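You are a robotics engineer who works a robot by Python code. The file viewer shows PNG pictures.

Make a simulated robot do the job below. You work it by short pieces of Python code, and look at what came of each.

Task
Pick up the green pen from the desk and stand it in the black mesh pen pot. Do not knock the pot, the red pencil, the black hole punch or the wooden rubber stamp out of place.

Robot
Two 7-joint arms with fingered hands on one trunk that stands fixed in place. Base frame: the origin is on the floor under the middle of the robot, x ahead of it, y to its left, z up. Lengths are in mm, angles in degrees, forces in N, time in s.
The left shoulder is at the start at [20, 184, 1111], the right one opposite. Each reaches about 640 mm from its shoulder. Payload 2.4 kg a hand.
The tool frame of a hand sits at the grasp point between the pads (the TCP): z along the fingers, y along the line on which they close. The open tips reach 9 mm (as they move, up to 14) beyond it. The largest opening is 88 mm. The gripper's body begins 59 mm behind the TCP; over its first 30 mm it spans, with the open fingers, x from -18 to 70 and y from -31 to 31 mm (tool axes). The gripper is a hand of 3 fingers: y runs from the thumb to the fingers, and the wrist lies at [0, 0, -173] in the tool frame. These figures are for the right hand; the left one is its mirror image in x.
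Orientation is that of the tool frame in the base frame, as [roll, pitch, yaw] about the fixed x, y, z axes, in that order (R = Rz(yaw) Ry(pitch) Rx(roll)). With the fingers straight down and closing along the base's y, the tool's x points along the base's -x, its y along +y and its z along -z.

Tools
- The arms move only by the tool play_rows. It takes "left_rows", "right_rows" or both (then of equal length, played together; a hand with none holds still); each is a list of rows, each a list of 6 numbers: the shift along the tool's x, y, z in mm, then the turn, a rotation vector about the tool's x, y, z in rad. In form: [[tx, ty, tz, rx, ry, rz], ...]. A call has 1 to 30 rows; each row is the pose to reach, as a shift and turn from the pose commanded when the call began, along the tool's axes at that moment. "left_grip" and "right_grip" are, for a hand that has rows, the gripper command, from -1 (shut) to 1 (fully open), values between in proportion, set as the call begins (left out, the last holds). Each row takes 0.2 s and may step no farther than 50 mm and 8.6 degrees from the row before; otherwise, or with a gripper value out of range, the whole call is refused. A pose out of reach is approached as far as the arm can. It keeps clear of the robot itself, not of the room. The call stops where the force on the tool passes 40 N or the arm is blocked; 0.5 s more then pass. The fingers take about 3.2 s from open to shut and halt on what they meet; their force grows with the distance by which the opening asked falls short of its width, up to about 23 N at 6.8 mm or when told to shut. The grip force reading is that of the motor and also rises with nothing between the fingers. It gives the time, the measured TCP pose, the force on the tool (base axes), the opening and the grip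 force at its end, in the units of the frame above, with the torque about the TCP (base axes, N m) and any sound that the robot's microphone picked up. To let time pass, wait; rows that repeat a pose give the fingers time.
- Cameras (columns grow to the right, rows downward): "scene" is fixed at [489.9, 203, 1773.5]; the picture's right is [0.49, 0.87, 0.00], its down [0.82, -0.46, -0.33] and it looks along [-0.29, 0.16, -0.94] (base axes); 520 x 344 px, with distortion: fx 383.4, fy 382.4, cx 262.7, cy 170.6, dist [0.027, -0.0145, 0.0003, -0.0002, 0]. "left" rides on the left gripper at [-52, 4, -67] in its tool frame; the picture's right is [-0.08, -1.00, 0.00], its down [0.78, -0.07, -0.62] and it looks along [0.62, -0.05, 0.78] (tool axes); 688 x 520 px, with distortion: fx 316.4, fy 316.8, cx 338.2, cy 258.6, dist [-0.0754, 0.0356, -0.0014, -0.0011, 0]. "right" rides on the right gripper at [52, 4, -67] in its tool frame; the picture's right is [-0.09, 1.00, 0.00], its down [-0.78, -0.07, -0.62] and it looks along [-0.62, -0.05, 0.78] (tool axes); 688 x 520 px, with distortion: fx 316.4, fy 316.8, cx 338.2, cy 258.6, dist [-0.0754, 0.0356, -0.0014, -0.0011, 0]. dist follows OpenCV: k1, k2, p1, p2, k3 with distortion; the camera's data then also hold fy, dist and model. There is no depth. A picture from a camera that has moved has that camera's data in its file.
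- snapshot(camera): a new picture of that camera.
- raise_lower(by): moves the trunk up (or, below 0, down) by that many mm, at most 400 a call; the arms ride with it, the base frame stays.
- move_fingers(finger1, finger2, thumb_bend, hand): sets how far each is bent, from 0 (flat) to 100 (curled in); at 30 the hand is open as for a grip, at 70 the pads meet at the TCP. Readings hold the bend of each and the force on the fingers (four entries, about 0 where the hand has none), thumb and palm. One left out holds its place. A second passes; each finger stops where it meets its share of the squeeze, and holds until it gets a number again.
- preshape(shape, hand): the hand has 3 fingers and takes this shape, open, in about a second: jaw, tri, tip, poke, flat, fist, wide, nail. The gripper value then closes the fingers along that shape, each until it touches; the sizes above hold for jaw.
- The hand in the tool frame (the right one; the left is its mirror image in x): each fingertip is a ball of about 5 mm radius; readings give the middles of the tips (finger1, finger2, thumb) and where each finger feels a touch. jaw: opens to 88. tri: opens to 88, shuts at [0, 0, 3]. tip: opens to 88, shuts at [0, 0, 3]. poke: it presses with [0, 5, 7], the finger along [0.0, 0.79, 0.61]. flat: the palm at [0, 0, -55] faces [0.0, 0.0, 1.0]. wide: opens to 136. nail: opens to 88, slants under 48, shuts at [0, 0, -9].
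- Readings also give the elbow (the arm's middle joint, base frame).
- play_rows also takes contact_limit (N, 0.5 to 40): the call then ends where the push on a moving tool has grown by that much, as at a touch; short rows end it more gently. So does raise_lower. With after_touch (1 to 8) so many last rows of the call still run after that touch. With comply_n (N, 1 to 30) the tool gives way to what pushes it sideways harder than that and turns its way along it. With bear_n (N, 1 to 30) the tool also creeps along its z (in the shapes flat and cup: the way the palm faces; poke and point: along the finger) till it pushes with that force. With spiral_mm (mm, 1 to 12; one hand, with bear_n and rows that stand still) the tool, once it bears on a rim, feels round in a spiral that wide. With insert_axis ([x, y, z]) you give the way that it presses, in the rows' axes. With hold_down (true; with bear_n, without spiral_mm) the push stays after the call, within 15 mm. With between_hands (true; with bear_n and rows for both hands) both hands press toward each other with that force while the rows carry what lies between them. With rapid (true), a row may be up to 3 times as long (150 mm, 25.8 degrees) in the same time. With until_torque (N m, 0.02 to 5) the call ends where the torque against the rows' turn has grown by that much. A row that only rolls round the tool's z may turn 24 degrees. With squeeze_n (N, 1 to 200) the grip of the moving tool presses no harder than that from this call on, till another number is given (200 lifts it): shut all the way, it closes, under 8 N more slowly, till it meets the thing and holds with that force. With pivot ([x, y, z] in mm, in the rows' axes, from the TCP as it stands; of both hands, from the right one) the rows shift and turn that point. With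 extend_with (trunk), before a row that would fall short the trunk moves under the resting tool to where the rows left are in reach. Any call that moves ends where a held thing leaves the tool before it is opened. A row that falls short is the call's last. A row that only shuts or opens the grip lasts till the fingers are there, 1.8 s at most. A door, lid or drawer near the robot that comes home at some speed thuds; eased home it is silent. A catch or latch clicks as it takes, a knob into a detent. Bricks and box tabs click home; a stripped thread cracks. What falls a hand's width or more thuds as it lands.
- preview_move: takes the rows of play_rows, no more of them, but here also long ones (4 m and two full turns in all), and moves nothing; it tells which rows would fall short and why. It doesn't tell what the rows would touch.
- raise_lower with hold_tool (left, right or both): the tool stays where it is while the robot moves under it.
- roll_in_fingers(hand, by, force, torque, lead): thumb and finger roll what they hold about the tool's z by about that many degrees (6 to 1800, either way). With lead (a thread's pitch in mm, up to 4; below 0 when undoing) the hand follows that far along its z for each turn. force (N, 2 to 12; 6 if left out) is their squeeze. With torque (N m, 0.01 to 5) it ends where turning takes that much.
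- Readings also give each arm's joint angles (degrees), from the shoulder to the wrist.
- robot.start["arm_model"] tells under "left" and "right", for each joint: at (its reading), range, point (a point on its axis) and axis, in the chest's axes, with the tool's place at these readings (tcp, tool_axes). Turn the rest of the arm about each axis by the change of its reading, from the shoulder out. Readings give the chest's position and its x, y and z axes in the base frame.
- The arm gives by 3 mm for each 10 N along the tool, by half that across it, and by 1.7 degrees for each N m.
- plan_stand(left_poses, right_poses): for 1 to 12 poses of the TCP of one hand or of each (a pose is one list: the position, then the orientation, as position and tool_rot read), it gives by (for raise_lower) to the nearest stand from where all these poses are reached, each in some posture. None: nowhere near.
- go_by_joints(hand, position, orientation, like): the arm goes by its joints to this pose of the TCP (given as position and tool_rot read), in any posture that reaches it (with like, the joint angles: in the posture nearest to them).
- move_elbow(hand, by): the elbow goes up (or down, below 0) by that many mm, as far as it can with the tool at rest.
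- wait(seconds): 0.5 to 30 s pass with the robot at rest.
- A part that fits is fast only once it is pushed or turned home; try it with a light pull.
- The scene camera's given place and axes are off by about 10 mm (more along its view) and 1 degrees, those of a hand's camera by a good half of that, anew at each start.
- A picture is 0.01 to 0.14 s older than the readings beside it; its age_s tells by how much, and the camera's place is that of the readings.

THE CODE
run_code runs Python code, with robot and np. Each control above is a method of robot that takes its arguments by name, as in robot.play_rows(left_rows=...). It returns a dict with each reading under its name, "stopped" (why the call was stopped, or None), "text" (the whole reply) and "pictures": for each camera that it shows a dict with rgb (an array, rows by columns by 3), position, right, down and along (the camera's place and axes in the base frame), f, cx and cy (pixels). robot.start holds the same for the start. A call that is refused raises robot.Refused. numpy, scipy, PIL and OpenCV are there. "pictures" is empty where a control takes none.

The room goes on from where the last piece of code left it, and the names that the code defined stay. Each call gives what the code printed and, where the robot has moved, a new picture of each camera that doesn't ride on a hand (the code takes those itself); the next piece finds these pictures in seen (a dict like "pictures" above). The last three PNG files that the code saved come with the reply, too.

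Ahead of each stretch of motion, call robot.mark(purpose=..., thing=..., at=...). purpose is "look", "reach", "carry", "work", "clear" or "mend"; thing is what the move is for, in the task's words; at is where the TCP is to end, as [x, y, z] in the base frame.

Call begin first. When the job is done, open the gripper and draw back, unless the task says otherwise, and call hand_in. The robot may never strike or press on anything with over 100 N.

Request:
begin()

```text
The code runs in /workdir/runs/start0.
time_s: 0.0
left_position: [26.1, 466.0, 1106.1]
left_tool_rot: [-179.9, 0.0, -180.0]
left_wrist_force: [0.1, 0.3, 0.1]
left_ft_torque: [-0.04, 0.02, -0.03]
left_grip_width: 87.8
left_grip_force: 0.0
left_shape: jaw
left_bend: [30.0, 30.0, 30.0]
left_finger forces: [0.0, 0.1, 0.0, 0.0, 0.0, 0.0]
left_fingertips: [[-8.7, 49.3, 2.1], [8.0, 48.3, 2.4], [-0.3, -50.1, 2.6]]
left_joint angles: [144.3, 16.8, -112.3, 102.8, 39.7, -80.3, -35.7]
left_elbow: [141.2, 278.6, 1297.7]
right_position: [273.3, 29.5, 1081.2]
right_tool_rot: [179.9, 0.1, -179.8]
right_wrist_force: [0.2, -0.7, 0.2]
right_ft_torque: [0.0, 0.0, 0.03]
right_grip_width: 88.1
right_grip_force: 0.0
right_shape: jaw
right_bend: [30.0, 30.0, 30.0]
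right_finger forces: [0.0, 0.0, 0.1, 0.1, 0.0, 0.0]
right_fingertips: [[8.3, 49.7, 4.4], [-7.6, 48.7, 5.1], [0.3, -49.9, 3.5]]
right_joint angles: [148.9, -2.6, 54.7, 90.5, -25.1, -70.2, -30.1]
right_elbow: [157.7, -154.1, 1309.0]
trunk travel left (down, up): [-324.0, 506.0]
chest position: [0.2, -0.2, 1111.6]
chest axes: [[1.0, 0.0, -0.0002], [0.0, 1.0, -0.0001], [0.0002, 0.0001, 1.0]]
at 0 s; pictures: scene
```

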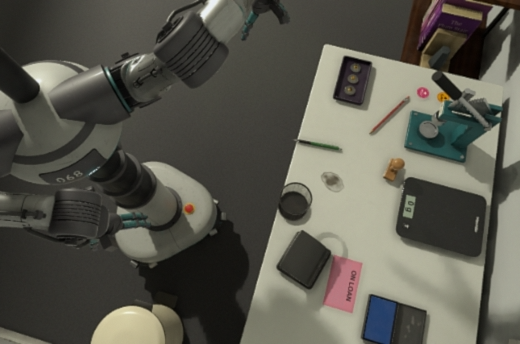

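```python
from PIL import Image
import cv2, json
print({k:v for k,v in robot.start.items() if k not in('pictures','text')})
p=robot.start['pictures']['scene']
print({k:v for k,v in p.items() if k!='rgb'})
Image.fromarray(p['rgb']).resize((1560,1032),Image.BICUBIC).save('scene.png')
for c in ('left','right'):
    r=robot.snapshot(camera=c)
    q=r['pictures'][c]
    print({k:v for k,v in q.items() if k!='rgb'})
    Image.fromarray(q['rgb']).save(c+'.png')
```

```text
{'stopped': None, 'time_s': 0.0, 'left_position': [26.1, 466.0, 1106.1], 'left_tool_rot': [-179.9, 0.0, -180.0], 'left_wrist_force': [0.1, 0.3, 0.1], 'left_ft_torque': [-0.04, 0.02, -0.03], 'left_grip_width': 87.8, 'left_grip_force': 0.0, 'left_shape': 'jaw', 'left_bend': [30.0, 30.0, 30.0], 'left_finger forces': [0.0, 0.1, 0.0, 0.0, 0.0, 0.0], 'left_fingertips': [[-8.7, 49.3, 2.1], [8.0, 48.3, 2.4], [-0.3, -50.1, 2.6]], 'left_joint angles': [144.3, 16.8, -112.3, 102.8, 39.7, -80.3, -35.7], 'left_elbow': [141.2, 278.6, 1297.7], 'right_position': [273.3, 29.5, 1081.2], 'right_tool_rot': [179.9, 0.1, -179.8], 'right_wrist_force': [0.2, -0.7, 0.2], 'right_ft_torque': [0.0, 0.0, 0.03], 'right_grip_width': 88.1, 'right_grip_force': 0.0, 'right_shape': 'jaw', 'right_bend': [30.0, 30.0, 30.0], 'right_finger forces': [0.0, 0.0, 0.1, 0.1, 0.0, 0.0], 'right_fingertips': [[8.3, 49.7, 4.4], [-7.6, 48.7, 5.1], [0.3, -49.9, 3.5]], 'right_joint angles': [148.9, -2.6, 54.7, 90.5, -25.1, -70.2, -30.1], 'right_elbow': [157.7, -154.1, 1309.0], 'trunk travel left (down, up)': [-324.0, 506.0], 'chest position': [0.2, -0.2, 1111.6], 'chest axes': [[1.0, 0.0, -0.0002], [0.0, 1.0, -0.0001], [0.0002, 0.0001, 1.0]], 'arm_model': {'left': {'at': [144.32, 16.81, -112.26, 102.75, 39.65, -80.27, -35.75], 'range': [[-66.0, 170.0], [-23.0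, 147.0], [-147.0, 147.0], [2.0, 144.0], [-164.0, 164.0], [-115.0, 115.0], [-172.0, 172.0]], 'point': [[19.8, 123.0, 0.3], [19.8, 184.2, 0.3], [59.9, 204.9, 56.1], [141.2, 276.5, 186.4], [112.1, 345.6, 194.4], [25.7, 465.7, 169.2], [25.7, 465.8, 114.2]], 'axis': [[0.0, -1.0, -0.0001], [-0.8124, -0.0001, 0.5831], [-0.5582, -0.2891, -0.7777], [-0.688, -0.3627, 0.6286], [0.5756, -0.8002, 0.1682], [0.8118, 0.584, 0.0006], [0.0, -0.0009, 1.0]], 'slides': [False, False, False, False, False, False, False], 'tcp': [25.7, 465.9, -3.9], 'tool_axes': [[-1.0, 0.0003, 0.0], [0.0003, 1.0, 0.0009], [0.0, 0.0009, -1.0]]}, 'right': {'at': [148.91, -2.57, 54.68, 90.53, -25.14, -70.22, -30.11], 'range': [[-66.0, 170.0], [-23.0, 147.0], [-147.0, 147.0], [2.0, 144.0], [-164.0, 164.0], [-115.0, 115.0], [-172.0, 172.0]], 'point': [[19.8, -123.3, 0.2], [19.8, -184.5, 0.2], [56.8, -181.3, 61.6], [155.6, -152.4, 196.2], [202.6, -93.5, 194.7], [273.4, 28.8, 144.0], [273.4, 28.9, 89.0]], 'axis': [[0.0, -1.0, -0.0001], [0.8565, 0.0001, -0.5162], [0.5157, 0.0448, 0.8556], [-0.7122, 0.5775, 0.399], [0.4715, 0.8147, -0.3375], [0.8657, -0.5006, 0.0009], [0.0013, 0.0004, -1.0]], 'slides': [False, False, False, False, False, False, False], 'tcp': [273.6, 28.9, -29.0], 'tool_axes': [[-1.0, -0.0013, -0.0013], [-0.0013, 1.0, 0.0004], [0.0013, 0.0004, -1.0]]}}}
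{'position': array([ 489.9,  203. , 1773.5]), 'right': array([0.4894, 0.872 , 0.    ]), 'down': array([ 0.8221, -0.4614, -0.3336]), 'along': array([-0.2909,  0.1633, -0.9427]), 'f': 383.4, 'cx': 262.7, 'cy': 170.6, 'fy': 382.4, 'dist': array([ 0.027 , -0.0145,  0.0003, -0.0002,  0.    ]), 'model': 'radial', 'age_s': 0.044}
{'position': array([  79.3,  470.1, 1172.8]), 'right': array([ 8.440e-02, -9.964e-01,  6.000e-04]), 'down': array([-0.7809, -0.0657,  0.6212]), 'along': array([-0.6189, -0.0529, -0.7837]), 'f': 316.4, 'cx': 338.2, 'cy': 258.6, 'fy': 316.8, 'dist': array([-0.0754,  0.0356, -0.0014, -0.0011,  0.    ]), 'model': 'radial', 'age_s': 0.025}
{'position': array([ 221.3,   32.5, 1147.9]), 'right': array([8.280e-02, 9.966e-01, 5.000e-04]), 'down': array([ 0.7807, -0.0652,  0.6216]), 'along': array([ 0.6194, -0.051 , -0.7833]), 'f': 316.4, 'cx': 338.2, 'cy': 258.6, 'fy': 316.8, 'dist': array([-0.0754,  0.0356, -0.0014, -0.0011,  0.    ]), 'model': 'radial', 'age_s': 0.03}
at 0 s; pictures: scene.png, left.png, right.png
```

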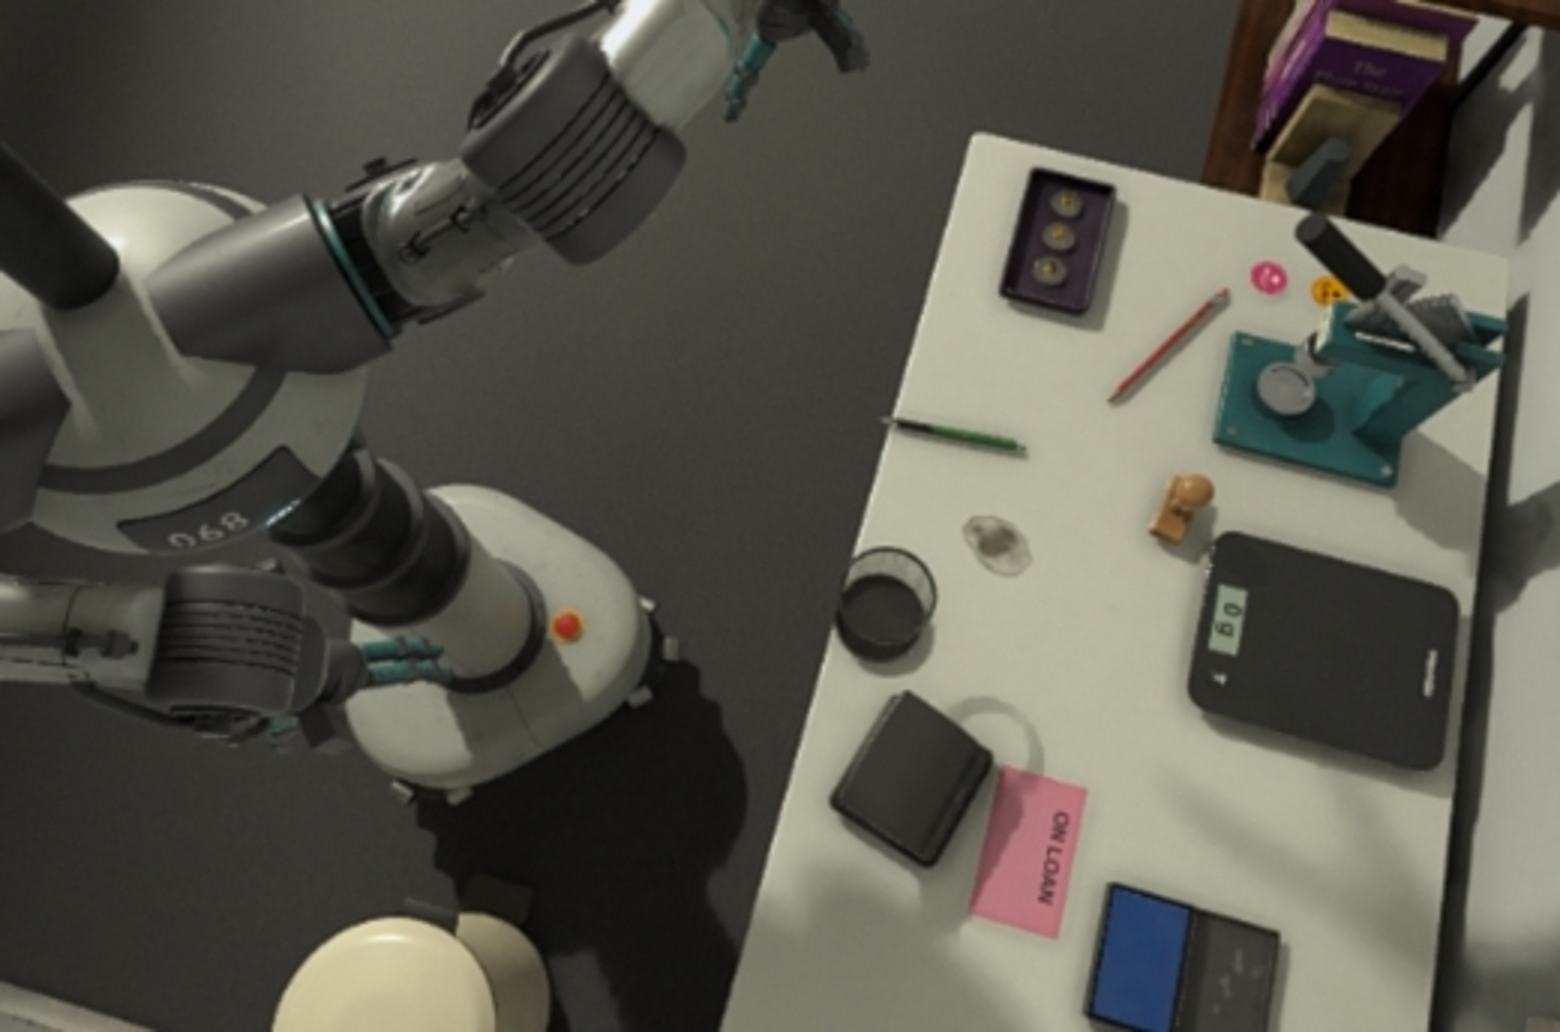

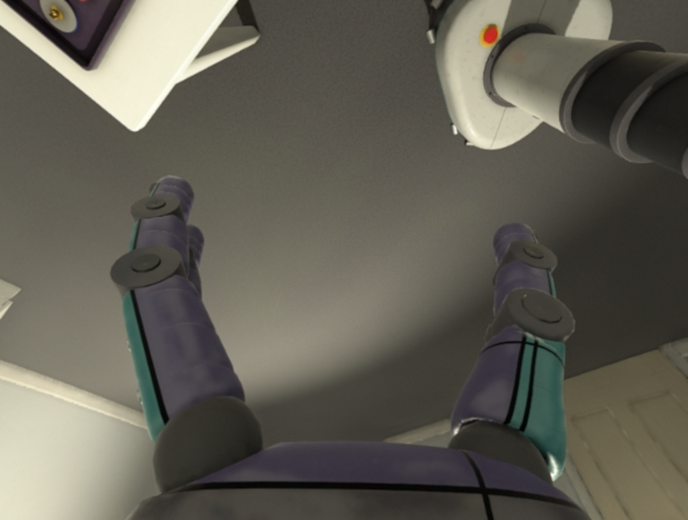

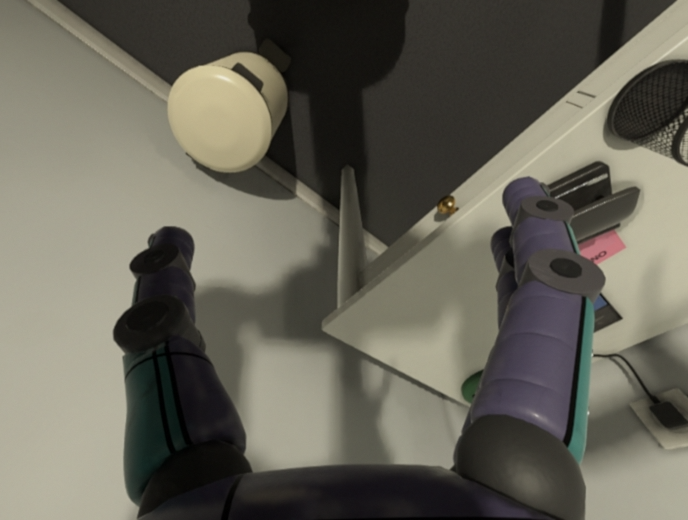

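```python
from scipy.spatial.transform import Rotation as Rot
def K(p): return np.array([[p['f'],0,p['cx']],[0,p['fy'],p['cy']],[0,0,1.]])
def Rc(p): return np.array([p['right'],p['down'],p['along']]).T
def ray(p,u,v):
    n=cv2.undistortPoints(np.array([[[u,v]]],float),K(p),np.array(p['dist'])).ravel()
    d=Rc(p)@np.array([n[0],n[1],1]); return np.array(p['position'],float),d/np.linalg.norm(d)
def onz(p,u,v,z):
    o,d=ray(p,u,v); return o+d*(z-o[2])/d[2]
def proj(p,X):
    X=np.atleast_2d(np.array(X,float)); c=(X-p['position'])@Rc(p)
    return cv2.projectPoints(c,np.zeros(3),np.zeros(3),K(p),np.array(p['dist']))[0].reshape(-1,2)
def tri(*rs):
    A=np.zeros((3,3));b=np.zeros(3)
    for o,d in rs:
        M=np.eye(3)-np.outer(d,d);A+=M;b+=M@o
    X=np.linalg.solve(A,b)
    return X,[np.linalg.norm(np.cross(X-o,d)) for o,d in rs]
def crop(p,x0,y0,x1,y1,s,name):
    Image.fromarray(p['rgb']).crop((x0,y0,x1,y1)).resize(((x1-x0)*s,(y1-y0)*s),Image.BICUBIC).save(name)
np.set_printoptions(precision=1,suppress=True)
S0=robot.snapshot(camera='scene')['pictures']['scene']
L0=robot.snapshot(camera='left')['pictures']['left']
R0=robot.snapshot(camera='right')['pictures']['right']
print(tri(ray(S0,324.7,43.3),ray(L0,135,131)))
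print(tri(ray(S0,355.5,67),ray(L0,56,13)))
crop(S0,265,120,365,230,10,'a.png')
crop(R0,540,20,688,240,5,'b.png')
crop(L0,0,0,270,150,4,'c.png')
```

```text
(array([-35.3, 685.9, 854.8]), [np.float64(19.544715070181923), np.float64(19.54471507018167)])
(array([ 53.9, 745.7, 813.9]), [np.float64(16.29082067919234), np.float64(16.2908206791925)])
at 0 s; pictures: a.png, b.png, c.png
```

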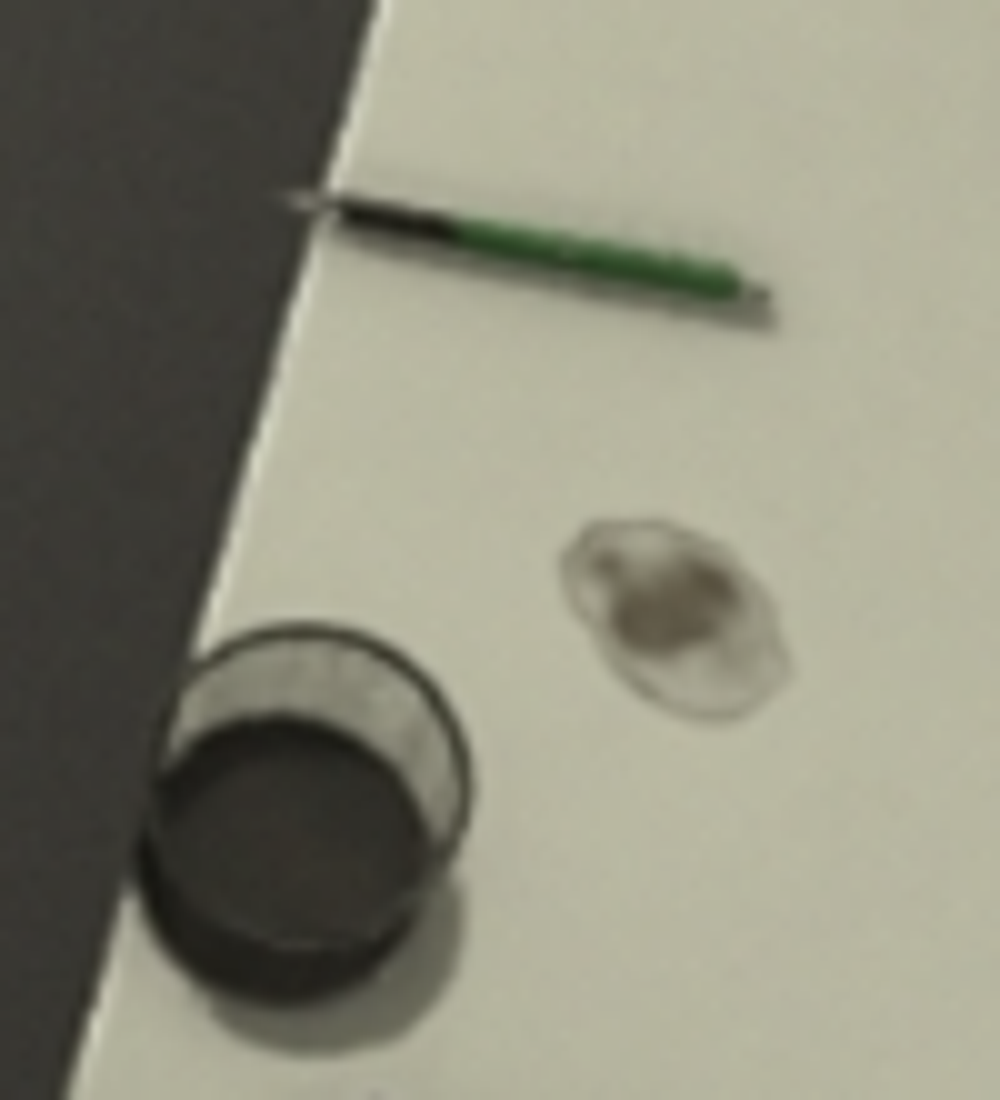

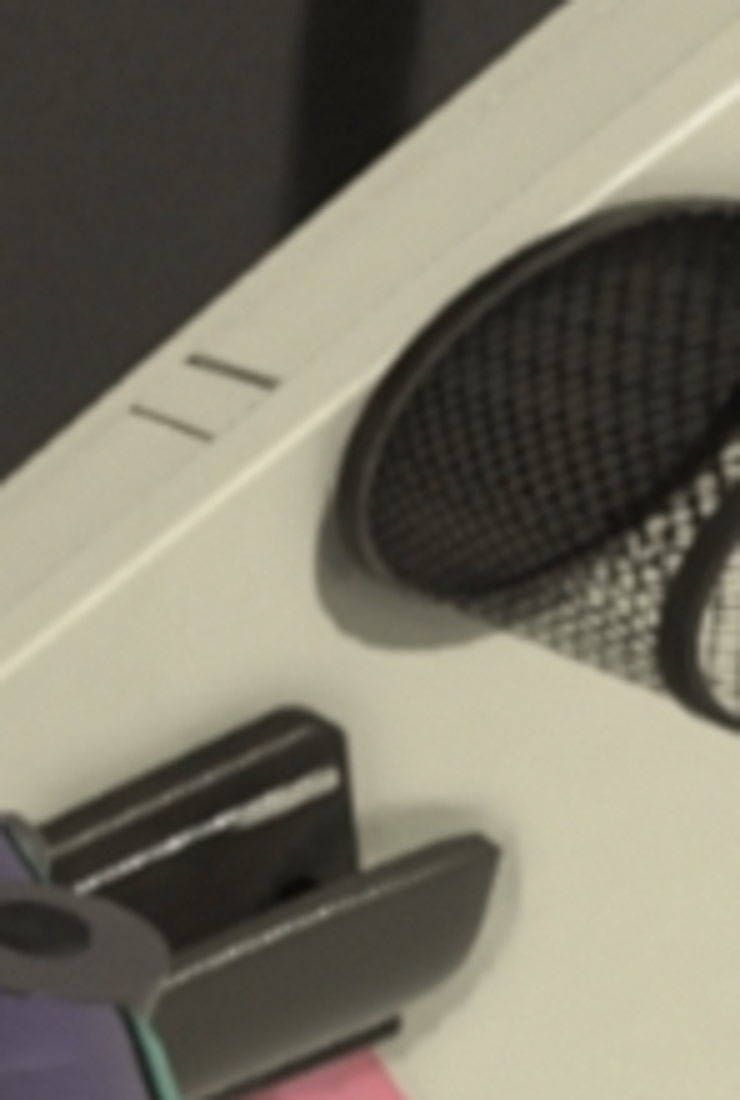

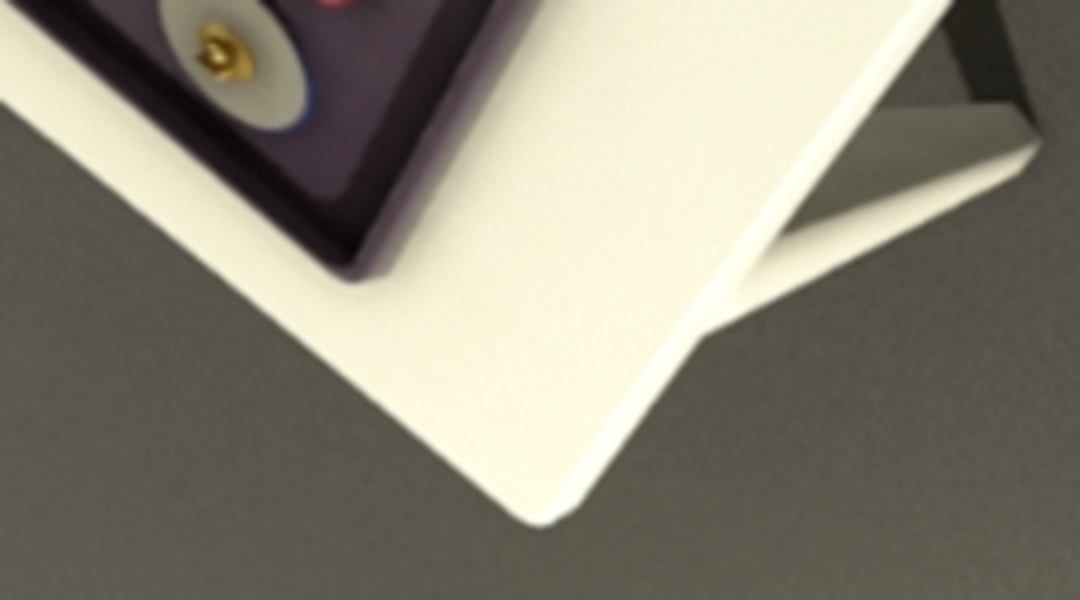

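```python
def Rt(rpy): return Rot.from_euler('xyz',rpy,degrees=True).as_matrix()
st=robot.start
for h in('left','right'):
    P=np.array(st[h+'_position']);R=Rt(st[h+'_tool_rot'])
    T=P+np.array(st[h+'_fingertips'])@R.T
    print(h,T,proj(S0,T),proj({'left':L0,'right':R0}[h],T))
print(proj(S0,[[0,0,0],[0,0,200],[0,0,300]]))
crop(S0,220,0,310,60,10,'a.png')
crop(S0,80,180,230,280,8,'b.png')
crop(S0,260,200,440,344,6,'c.png')
```

```text
left [[  34.8  515.3 1103.9]
 [  18.1  514.3 1103.6]
 [  26.4  415.9 1103.6]] [[286.1  31.8]
 [281.7  26.4]
 [242.9  48.2]] [[147.3 215.3]
 [167.7 265.1]
 [508.8 264.9]]
right [[ 264.8   79.2 1076.9]
 [ 280.7   78.2 1076.2]
 [ 273.2  -20.4 1077.6]] [[143.2 227.7]
 [146.3 235.6]
 [ 92.7 259.2]] [[530.4 207.6]
 [510.5 254.5]
 [170.6 259.4]]
[[172.8 231.4]
 [162.1 222.6]
 [155.8 217.3]]
at 0 s; pictures: a.png, b.png, c.png
```

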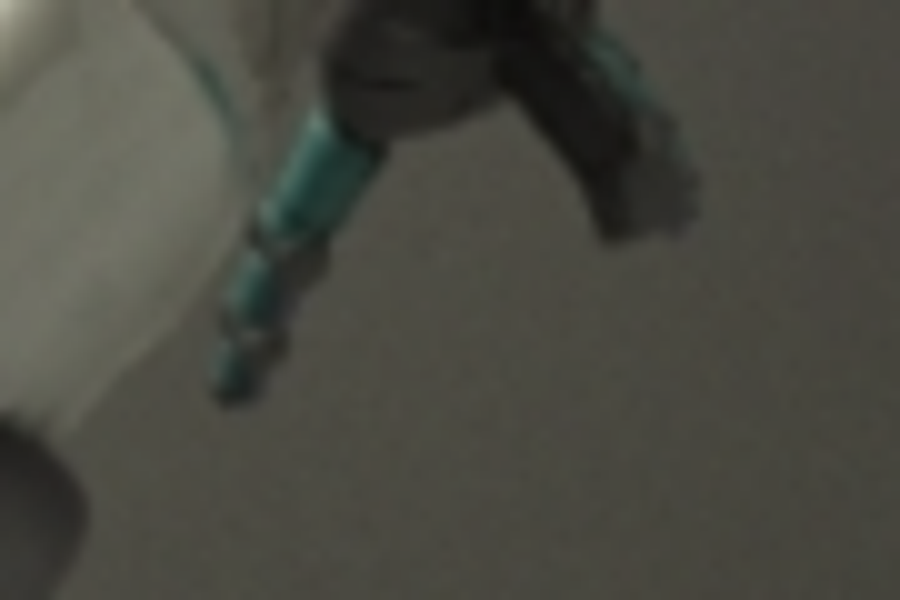

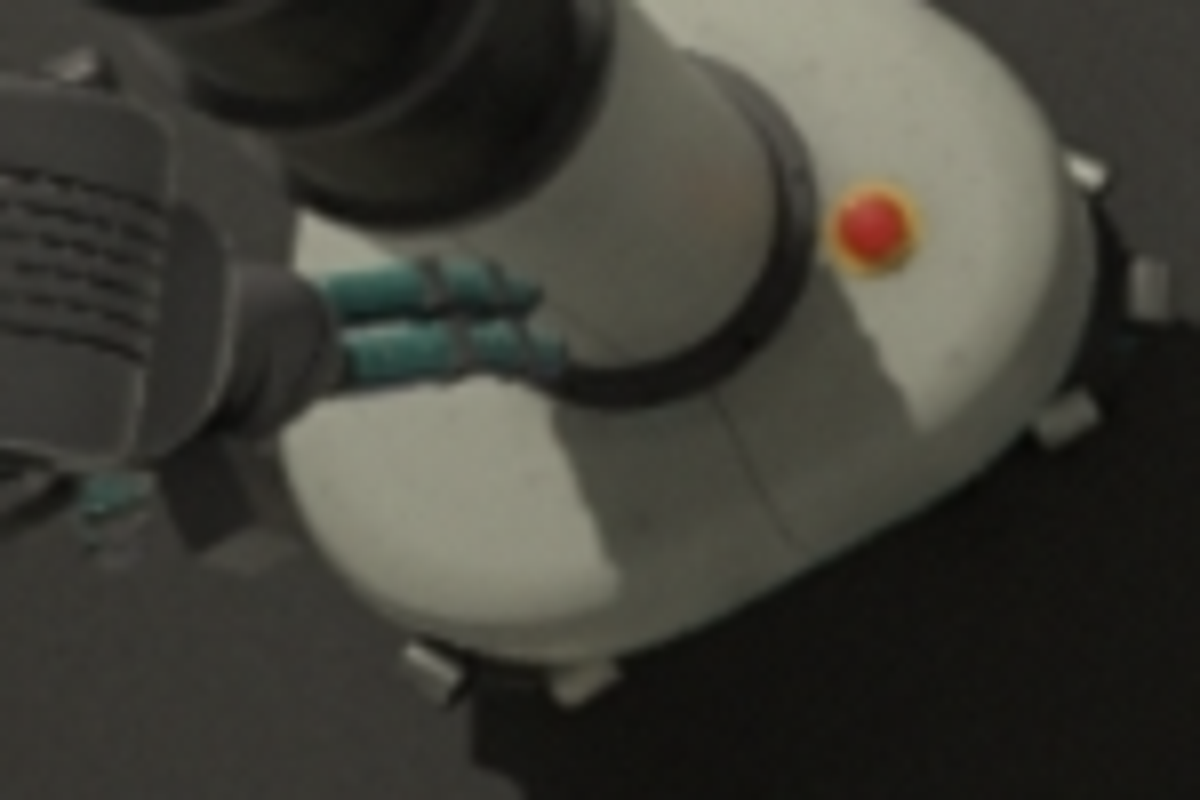

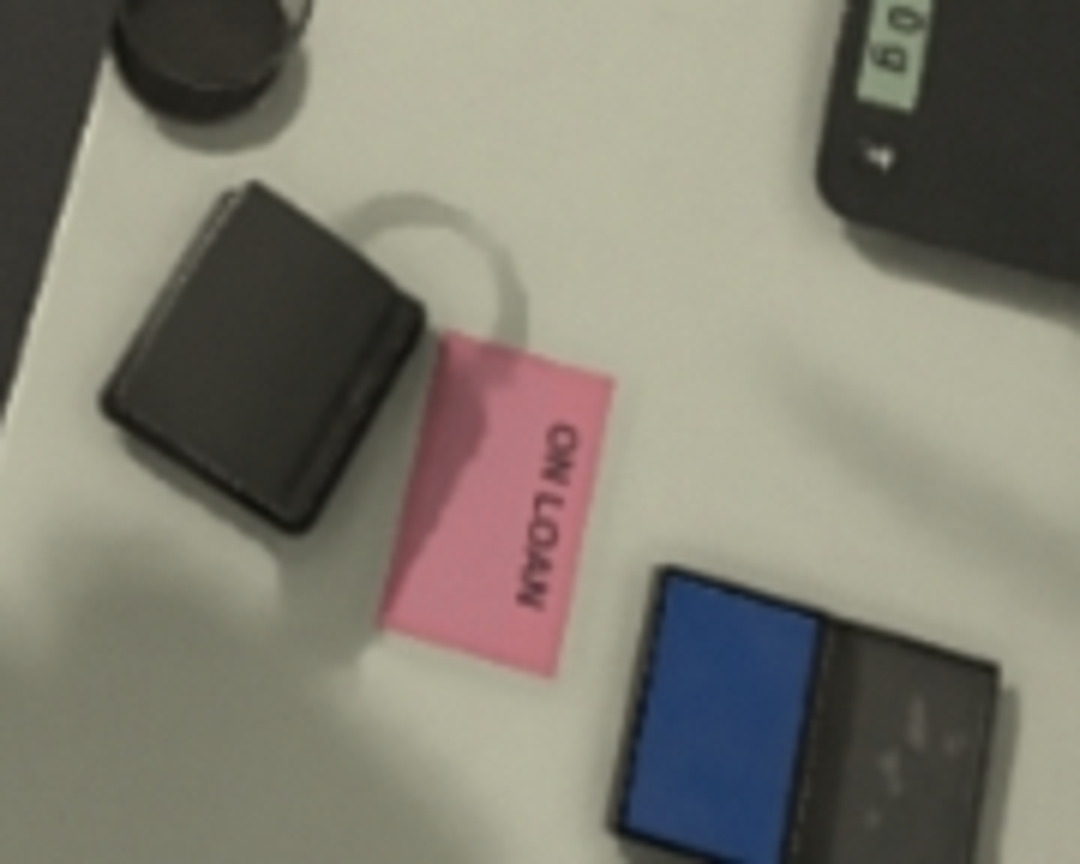

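```python
crop(R0,560,140,660,340,6,'a.png')
crop(S0,315,35,385,115,12,'b.png')
crop(L0,410,0,560,160,6,'c.png')
```

```text
at 0 s; pictures: a.png, b.png, c.png
```

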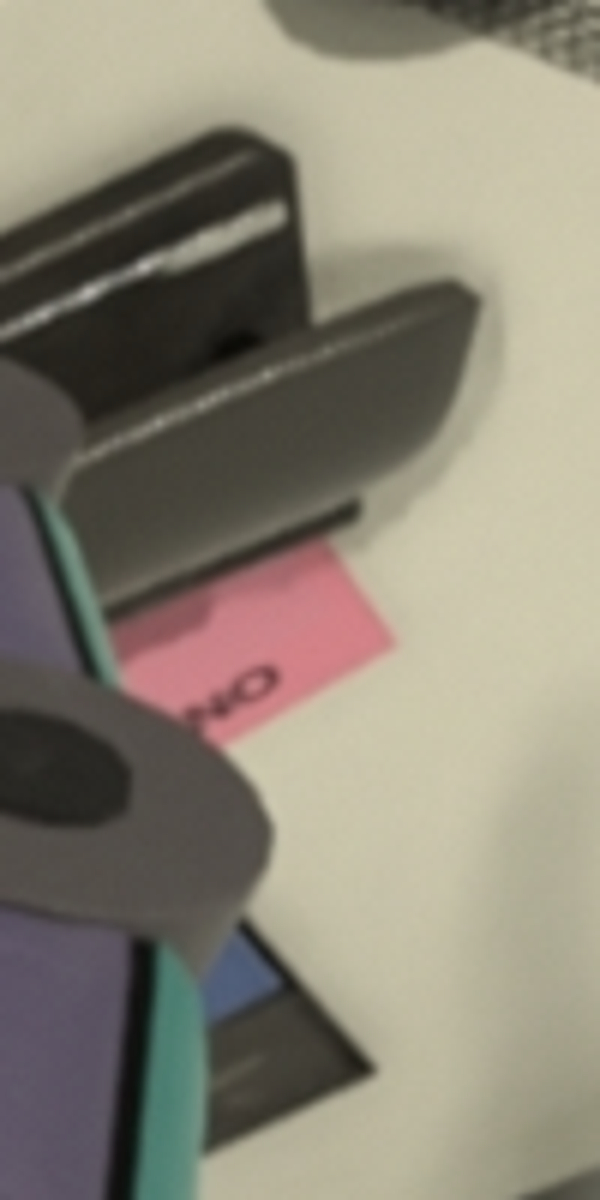

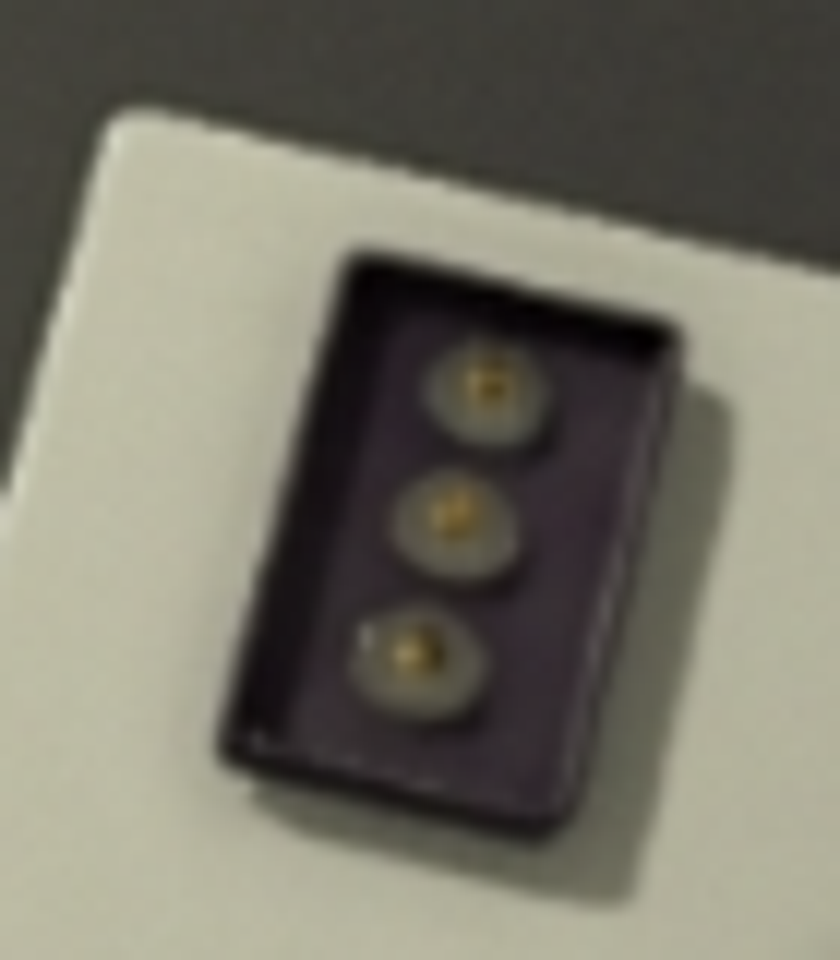

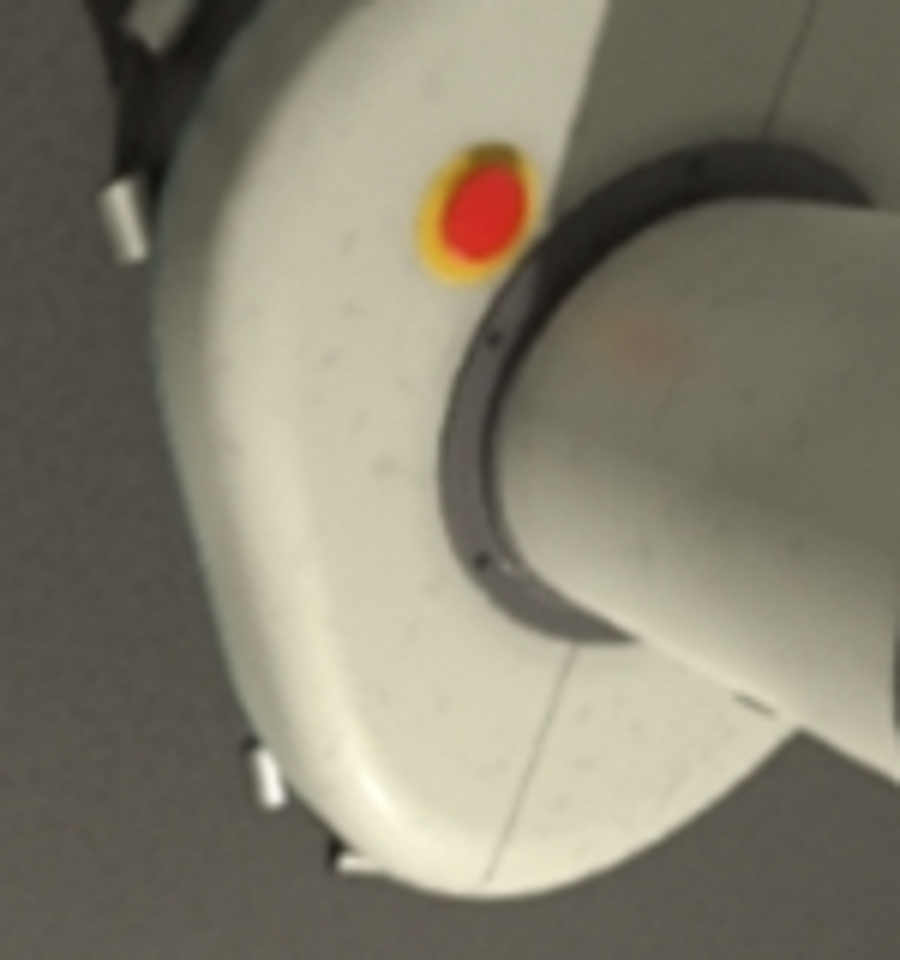

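```python
from scipy.optimize import least_squares
def adj(p,e):
    q=dict(p); R=Rc(p); q['position']=np.array(p['position'])+R@e[:3]
    R2=R@Rot.from_rotvec(np.radians(e[3:6])).as_matrix()
    q['right'],q['down'],q['along']=R2.T
    return q
def cp(x,y,x0,y0,s): return (x/s+x0-.5,y/s+y0-.5)
pics={'S0':(S0,0),'L0':(L0,1),'R0':(R0,2)}
known=[('S0',[26.4,415.9,1103.6],(243.0,38.0),.8),('S0',[264.8,79.2,1076.9],(145.1,216.1),.8),('S0',[280.7,78.2,1076.2],(148.3,223.9),.8),('S0',[273.2,-20.4,1077.6],(93.5,248.3),1.2)]
# name: (dz over desk or None, sigma, {pic:uv})
pts={
 'corner':(0,2,{'S0':cp(112,105,315,35,12),'L0':cp(535,525,0,0,4)}),
 'pin':(8,4,{'S0':cp(490,383,315,35,12),'L0':cp(222,54,0,0,4)}),
 'tray':(22,10,{'S0':cp(348,252,315,35,12),'L0':cp(353,276,0,0,4)}),
 'button':(None,0,{'S0':(188.3,208.0),'L0':cp(486,213,410,0,6)}),
 'note':(0,.5,{'S0':cp(616,378,260,200,6),'R0':cp(400,643,560,140,6)}),
 'O':(0,.5,{'S0':cp(562,438,260,200,6),'R0':cp(253,686,560,140,6)}),
 'pad':(6,5,{'S0':cp(1001,662,260,200,6),'R0':cp(378,1073,560,140,6)}),
}
def bundle(pics,known,pts,show=True):
    names=list(pts)
    X0=[tri(*[ray(pics[k][0],*uv) for k,uv in pts[n][2].items()])[0] for n in names]
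    x0=np.r_[np.zeros(18),750,np.ravel(X0)]
    def res(x):
        E=x[:18].reshape(3,6);zd=x[18];X=x[19:].reshape(-1,3)
        A={k:adj(p,E[i]) for k,(p,i) in pics.items()}
        r=list(E[0]/[10,10,15,1,1,1])+list(E[1]/[4,4,5,.5,.5,.5])+list(E[2]/[4,4,5,.5,.5,.5])
        for k,P,uv,s in known: r+=list((proj(A[k],P)[0]-uv)/s)
        for n,P in zip(names,X):
            dz,s,ob=pts[n]
            if dz is not None: r.append((P[2]-zd-dz)/s)
            for k,uv in ob.items(): r+=list((proj(A[k],P)[0]-uv)/(.6 if k[0]=='S' else 1.))
        return np.array(r)
    s=least_squares(res,x0,x_scale='jac')
    C=np.linalg.inv(s.jac.T@s.jac);sd=np.sqrt(np.diag(C))
    if show:
        print('cost',s.cost,'desk',s.x[18],sd[18]);print(np.round(s.x[:18].reshape(3,6),2).tolist());print(np.round(sd[:18].reshape(3,6),2).tolist())
        for i,n in enumerate(names): print(n,s.x[19+3*i:22+3*i],sd[19+3*i:22+3*i])
    return s.x[:18].reshape(3,6),s.x[18],dict(zip(names,s.x[19:].reshape(-1,3))),s
E,zd,X,s=bundle(pics,known,pts)
print(s.fun)
S=adj(S0,E[0]);Rr=adj(R0,E[2])
tip=onz(S,*cp(275,196,265,120,10),zd+5);end=onz(S,*cp(772,295,265,120,10),zd+5)
print(tip,end,np.linalg.norm(tip-end),np.degrees(np.arctan2(*(end-tip)[1::-1])))
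pb=onz(S,*cp(285,860,265,120,10),zd+3);print('pot base',pb, np.linalg.norm(onz(S,*cp(138,860,265,120,10),zd)-onz(S,*cp(432,860,265,120,10),zd)))
for h in (80,90,100,110): print(h,onz(S,*cp(312,785,265,120,10),zd+h),np.linalg.norm(onz(S,*cp(150,785,265,120,10),zd+h)-onz(S,*cp(474,785,265,120,10),zd+h)))
```

```text
cost 6.915307056183893 desk 751.0793839040454 8.797690339405749
[[-4.12, -1.1, -5.71, -1.63, 0.28, -0.17], [-2.88, 4.3, -2.67, -0.63, -0.45, -0.03], [-0.75, -0.41, 1.23, 0.04, -0.16, -0.06]]
[[6.09, 6.22, 3.55, 0.43, 0.44, 0.24], [3.58, 3.42, 4.36, 0.4, 0.42, 0.38], [3.73, 3.65, 4.51, 0.43, 0.36, 0.43]]
corner [-71.5 739.7 751.2] [5.7 6.8 9.1]
pin [ 49.4 776.4 759.2] [4.2 7.3 8.7]
tray [  1.9 761.1 765.4] [ 4.9  7.8 10.1]
button [ 60.5 107.2 265.9] [ 7.   6.7 18.4]
note [548.9 469.4 751.1] [3.8 4.2 8.8]
O [559.3 434.8 751.1] [3.9 3.9 8.8]
pad [722.6 542.9 756.8] [5.7 5.4 9.7]
[-0.4 -0.1 -0.4 -1.6  0.3 -0.2 -0.7  1.1 -0.5 -1.3 -0.9 -0.1 -0.2 -0.1
  0.2  0.1 -0.3 -0.1  0.4 -0.8 -0.6  0.5 -0.7  0.5  1.2 -0.9  0.1  0.1
  0.5 -0.1  0.3  0.   0.1 -0.2  0.1 -0.1 -0.8 -0.5  0.1 -0.3 -0.   0.3
  0.2  0.2  0.3 -0.  -0.  -0.3 -0.1  0.3  0.1  0.1  0.1 -0.1 -0.3 -0.1
 -0.   0.1  0.1 -0. ]
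[161.4 485.4 756.1] [256.9 593.9 756.1] 144.45645077550904 48.64139043086844
pot base [331.  388.6 754.1] 80.48436921446677
80 [329.4 390.3 831.1] 82.3080357558343
90 [331.1 388.2 841.1] 81.43996449423116
100 [332.8 386.2 851.1] 80.57189323262816
110 [334.4 384.2 861.1] 79.70382197102505
at 0 s; pictures: none, as the robot has not moved
```

```python
a=onz(S,1213/3,440/3,zd+8);b=onz(S,1395/3,485/3,zd+8);m=onz(S,1226/3,386/3,zd+8)
n=np.cross(b-a,[0,0,1]);o,d=ray(S,1310/3,228/3);print('press handle end',o+d*((m-o)@n)/(d@n),m)
print('stamp',onz(S,1172/3,515/3,zd+10),'pencil',onz(S,1112/3,400/3,zd),'punch',onz(S,912/3,778/3,zd+40))
def Rtool(head,pitch):
    # head: azimuth of tool -x when pointing down; pitch 0 = down, 90 = level
    h=np.radians(head);p=np.radians(pitch)
    f=np.array([np.cos(h),np.sin(h),0]);u=np.array([0,0,1.])
    z=f*np.sin(p)-u*np.cos(p);x=-f*np.cos(p)-u*np.sin(p)
    return np.array([x,np.cross(z,x),z]).T
def row(P0,R0_,P,R): return list(map(float,np.r_[R0_.T@(np.array(P)-P0),Rot.from_matrix(R0_.T@R).as_rotvec()]))
def pose(r,h='left'): return np.array(r[h+'_position']),Rt(r[h+'_tool_rot'])
P0,Q0=pose(st)
way=[([225,558,900],Rtool(48.6,0)),([236,570,755],Rtool(48.6,0)),([236,570,830],Rtool(48.6,0)),([290,500,970],Rtool(45,40)),([340,396,990],Rtool(40,72)),([340,396,865],Rtool(40,72))]
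r=robot.preview_move(left_rows=[row(P0,Q0,*w) for w in way]);print(r['text'])
```

```text
press handle end [ 273.5  770.5 1025.1] [298.6 796.  759.1]
stamp [381.4 674.1 761.1] pencil [255.5 695.8 751.1] punch [469.4 335.3 791.1]
left hand would fall short: row 2 (row 2: the arm is stretched; short by 32.0 mm and 0.0 degrees; another posture of the arm reaches the last pose; with extend_with the robot looks for a place from which the rows are in reach)
left fingertips at the last pose, as now bent (base frame): [[312.0, 437.0, 872.0], [309.0, 434.0, 857.0], [374.0, 360.0, 864.0]]
at 0 s; pictures: scene
```

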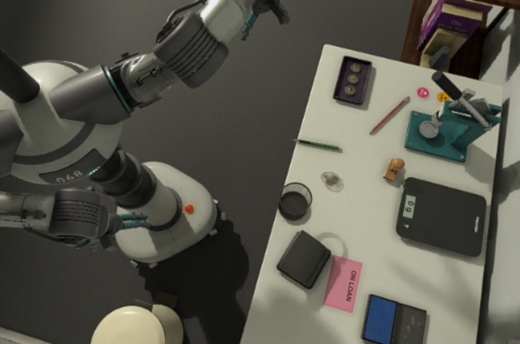

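```python
def pl(P,R): return list(map(float,np.r_[P,Rot.from_matrix(R).as_euler('xyz',degrees=True)]))
print(robot.plan_stand(left_poses=[pl(*w) for w in way])['text'])
for P in ([230,563,745],[236,570,745],[242,577,745],[248,584,745]):
    print(P,robot.plan_stand(left_poses=[pl(P,Rtool(48.6,0))])['text'])
am=st['arm_model']['left']
def fk(q):
    T=np.eye(4);pts_=[]
    for i in range(7):
        p=np.array(am['point'][i]);ax=np.array(am['axis'][i])
        pts_.append(T[:3,:3]@p+T[:3,3])
        R=Rot.from_rotvec(ax/np.linalg.norm(ax)*np.radians(q[i]-am['at'][i])).as_matrix()
        M=np.eye(4);M[:3,:3]=R;M[:3,3]=p-R@p;T=T@M
    return T[:3,:3]@am['tcp']+T[:3,3],T[:3,:3]@np.array(am['tool_axes']).T,np.array(pts_)
for e in (2,10,20,30,40,50):
    q=np.array(am['at']);q[3]=e;p=fk(q)[2];print(e,np.linalg.norm(p[5]-p[1]))
```

```text
by: None
[230, 563, 745] by: -200.0
[236, 570, 745] by: None
[242, 577, 745] by: None
[248, 584, 745] by: None
2 460.8081820498117
10 462.77988919773134
20 462.0788366598407
30 457.86661380623383
40 450.1754329945435
50 439.0641266713593
at 0 s; pictures: scene
```

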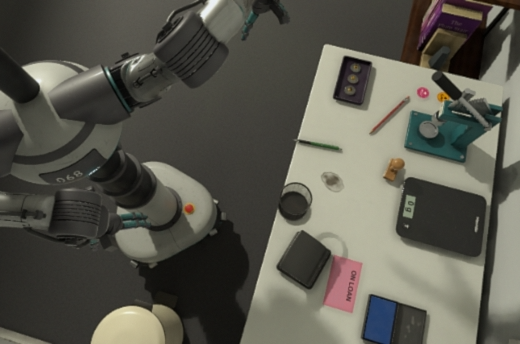

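```python
for P in ([230,563,748],[236,570,748],[242,577,748]):
  for pit in (3,6,10,20):
    print(P,pit,robot.plan_stand(left_poses=[pl(P,Rtool(48.6,pit))])['text'])
for hd in (10,25,40,55):
    w=[([232,566,748],Rtool(48.6,3)),([290,500,930],Rtool((hd+48)/2,40)),([340,396,990],Rtool(hd,72)),([340,396,860],Rtool(hd,72))]
    print(hd,robot.plan_stand(left_poses=[pl(*k) for k in w])['text'])
def ik(P,R,q0,chest):
    lo,hi=np.array(am['range']).T
    def f(q):
        p,r,_=fk(q);return np.r_[p+chest-P,Rot.from_matrix(R.T@r).as_rotvec()*200,(q-q0)*.02]
    s=least_squares(f,np.clip(q0,lo+.1,hi-.1),bounds=(lo,hi));return s.x,np.linalg.norm(s.fun[:6])
ch=np.array([0,0,1111.6-170]);q=np.array(am['at'])
for w in [([120,510,900],Rtool(24,0)),([215,548,850],Rtool(48.6,0)),([232,566,748],Rtool(48.6,3)),([232,566,830],Rtool(48.6,3)),([290,500,930],Rtool(45,40)),([340,396,990],Rtool(40,72)),([340,396,860],Rtool(40,72))]:
    q,e=ik(np.array(w[0]),w[1],q,ch);print(q,round(e,1),fk(q)[2][3]+ch)
```

```text
[230, 563, 748] 3 by: -200.0
[230, 563, 748] 6 by: -200.0
[230, 563, 748] 10 by: -200.0
[230, 563, 748] 20 by: -200.0
[236, 570, 748] 3 by: -200.0
[236, 570, 748] 6 by: -200.0
[236, 570, 748] 10 by: -200.0
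[236, 570, 748] 20 by: -200.0
[242, 577, 748] 3 by: None
[242, 577, 748] 6 by: -200.0
[242, 577, 748] 10 by: -200.0
[242, 577, 748] 20 by: -200.0
10 by: -200.0
25 by: -200.0
40 by: -200.0
55 by: -200.0
[129.6  21.6 -98.7  88.9  53.2 -84.    2.6] 0.0 [ 181.2  296.3 1080.7]
[115.5  30.  -87.1  62.4  63.1 -86.6  47.6] 0.0 [ 195.5  326.5 1024.2]
[100.7  35.6 -72.7  57.6  71.4 -73.1  48.9] 0.0 [198.1 343.6 967.8]
[112.   34.1 -83.7  55.   66.2 -83.3  51.4] 0.0 [ 191.1  339.7 1008.1]
[119.2  -2.5 -92.8 102.9  96.  -66.4  26.2] 0.0 [ 228.8  199.7 1060. ]
[  80.   -23.  -129.   129.7  136.6  -82.5   37.8] 0.0 [247.3 109.4 918.4]
[  43.1  -23.  -127.8  135.6  163.9  -72.5   51.3] 0.0 [187.5 109.8 786.3]
at 0 s; pictures: scene
```

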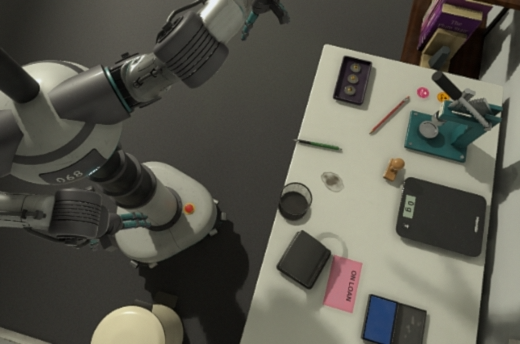

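```python
robot.mark(purpose='reach',thing='green pen',at=[233,567,752])
r=robot.preshape(shape='nail',hand='left');print(r['text'])
r=robot.raise_lower(by=-180);print(r['text'])
r=robot.snapshot(camera='left');L1=r['pictures']['left'];Image.fromarray(L1['rgb']).save('a.png')
r1=robot.snapshot(camera='right');R1=r1['pictures']['right'];Image.fromarray(R1['rgb']).save('b.png')
print(r.keys())
```

```text
time_s: 0.9
left_position: [26.0, 466.0, 1106.1]
left_tool_rot: [-179.9, 0.0, -180.0]
left_wrist_force: [0.5, -0.4, 0.3]
left_ft_torque: [0.03, 0.02, 0.0]
left_grip_width: 87.8
left_grip_force: 0.0
left_shape: nail
left_bend: [30.0, 30.0, 30.0]
left_finger forces: [0.0, 0.1, 0.1, 0.1, 0.0, 0.0]
left_fingertips: [[-8.7, 49.3, 2.1], [8.0, 48.3, 2.4], [-0.3, -50.1, 2.6]]
left_joint angles: [144.3, 16.8, -112.3, 102.8, 39.6, -80.3, -35.7]
left_elbow: [141.2, 278.6, 1297.7]
right_position: [273.3, 29.5, 1081.2]
right_tool_rot: [179.9, 0.1, -179.8]
right_wrist_force: [-0.4, -0.2, -0.3]
right_ft_torque: [-0.01, 0.0, -0.01]
right_grip_width: 88.1
right_grip_force: 0.0
right_shape: jaw
right_bend: [30.0, 30.0, 30.0]
right_finger forces: [0.1, 0.1, 0.0, 0.0, 0.0, 0.0]
right_fingertips: [[8.3, 49.7, 4.4], [-7.6, 48.7, 5.1], [0.3, -49.9, 3.5]]
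right_joint angles: [148.9, -2.6, 54.7, 90.5, -25.1, -70.2, -30.1]
right_elbow: [157.7, -154.1, 1309.0]
trunk travel left (down, up): [-324.0, 506.0]
chest position: [0.2, -0.2, 1111.6]
chest axes: [[1.0, 0.0, -0.0002], [0.0, 1.0, -0.0001], [0.0002, 0.0001, 1.0]]
time_s: 3.7
left_position: [26.3, 466.7, 926.9]
left_tool_rot: [180.0, 0.0, -180.0]
left_wrist_force: [-0.1, 0.4, -0.5]
left_ft_torque: [0.01, -0.01, -0.03]
left_grip_width: 87.8
left_grip_force: 0.1
left_shape: nail
left_bend: [30.0, 30.0, 30.0]
left_finger forces: [0.0, 0.0, 0.1, 0.0, 0.0, 0.0]
left_fingertips: [[-8.7, 49.3, 2.1], [8.0, 48.3, 2.4], [-0.3, -50.1, 2.6]]
left_joint angles: [144.3, 16.7, -112.3, 102.8, 39.6, -80.3, -35.8]
left_elbow: [141.3, 277.0, 1116.4]
right_position: [273.3, 29.0, 901.9]
right_tool_rot: [179.9, 0.0, -179.8]
right_wrist_force: [-0.2, -0.2, -0.9]
right_ft_torque: [-0.01, 0.0, 0.01]
right_grip_width: 88.1
right_grip_force: 0.1
right_shape: jaw
right_bend: [30.0, 30.0, 30.0]
right_finger forces: [0.0, 0.0, 0.0, 0.1, 0.2, 0.1]
right_fingertips: [[8.3, 49.7, 4.4], [-7.6, 48.7, 5.1], [0.3, -49.9, 3.5]]
right_joint angles: [148.8, -2.6, 54.8, 90.4, -25.2, -70.4, -30.0]
right_elbow: [155.7, -154.4, 1126.5]
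trunk travel left (down, up): [-144.0, 686.0]
chest position: [-0.5, 1.6, 931.4]
chest axes: [[1.0, 0.0, -0.0002], [0.0, 1.0, -0.0002], [0.0002, 0.0002, 1.0]]
dict_keys(['stopped', 'text', 'taken', 'pictures'])
at 4 s; pictures: scene, a.png, b.png
```

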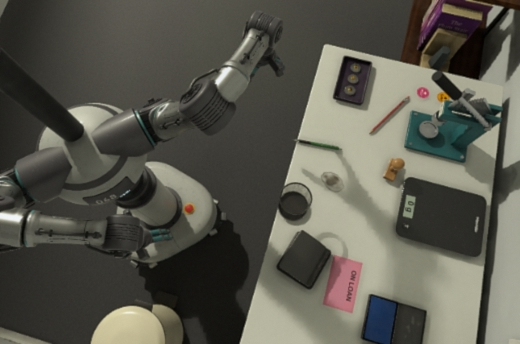

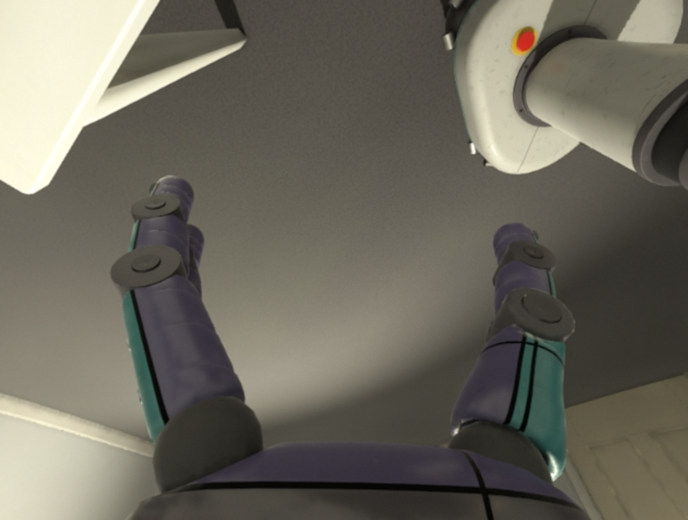

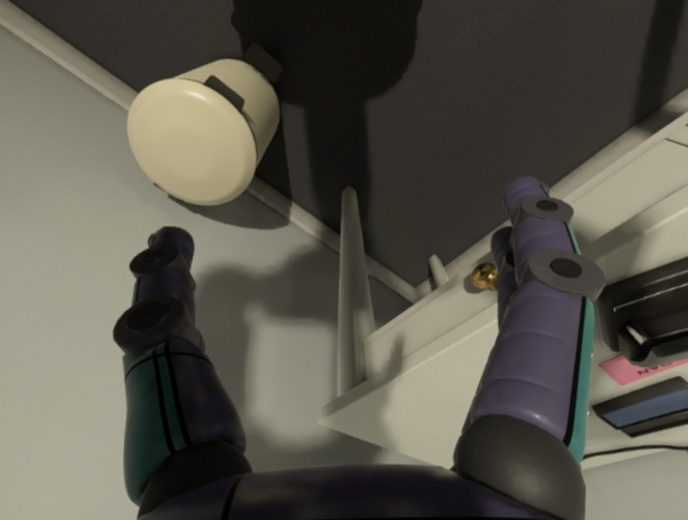

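```python
S1=seen['scene']
crop(L1,0,130,100,210,8,'a.png');crop(R1,580,330,688,450,7,'b.png');crop(S1,230,0,310,90,10,'c.png')
cur=(np.array([26.3,466.7,926.9]),Rt([180,0,-180]))
way=[([215,547,830],Rtool(48.6,0)),([233,567,750],Rtool(48.6,0)),([238,573,750],Rtool(48.6,0)),([233,567,830],Rtool(48.6,0)),([290,500,930],Rtool(40,40)),([340,396,990],Rtool(25,72)),([340,396,865],Rtool(25,72))]
print(robot.preview_move(left_rows=[row(*cur,*w) for w in way])['text'])
for hd in (-20,0,10,40,55):
    w2=way[:2]+[way[3],([290,500,930],Rtool((48+hd)/2,40)),([340,396,990],Rtool(hd,72)),([340,396,865],Rtool(hd,72))]
    print(hd,robot.preview_move(left_rows=[row(*cur,*w) for w in w2])['text'])
```

```text
every row is in reach
left fingertips at the last pose, as now bent (base frame): [[324.0, 442.0, 871.0], [319.0, 440.0, 856.0], [363.0, 351.0, 864.0]]
-20 every row is in reach
left fingertips at the last pose, as now bent (base frame): [[361.0, 440.0, 871.0], [357.0, 441.0, 856.0], [325.0, 347.0, 864.0]]
0 every row is in reach
left fingertips at the last pose, as now bent (base frame): [[345.0, 444.0, 871.0], [340.0, 444.0, 856.0], [342.0, 345.0, 864.0]]
10 every row is in reach
left fingertips at the last pose, as now bent (base frame): [[336.0, 444.0, 871.0], [331.0, 444.0, 856.0], [351.0, 347.0, 864.0]]
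40 left hand would fall short: row 6 (row 6: joint 2, 5 at its end (1 is at the shoulder); short by 43.0 mm and 0.0 degrees; another posture of the arm reaches the last pose; with extend_with the robot looks for a place from which the rows are in reach)
left fingertips at the last pose, as now bent (base frame): [[312.0, 436.0, 871.0], [308.0, 433.0, 856.0], [374.0, 359.0, 864.0]]
55 every row is in reach
left fingertips at the last pose, as now bent (base frame): [[302.0, 428.0, 871.0], [300.0, 424.0, 856.0], [382.0, 369.0, 864.0]]
at 4 s; pictures: scene, a.png, b.png, c.png
```

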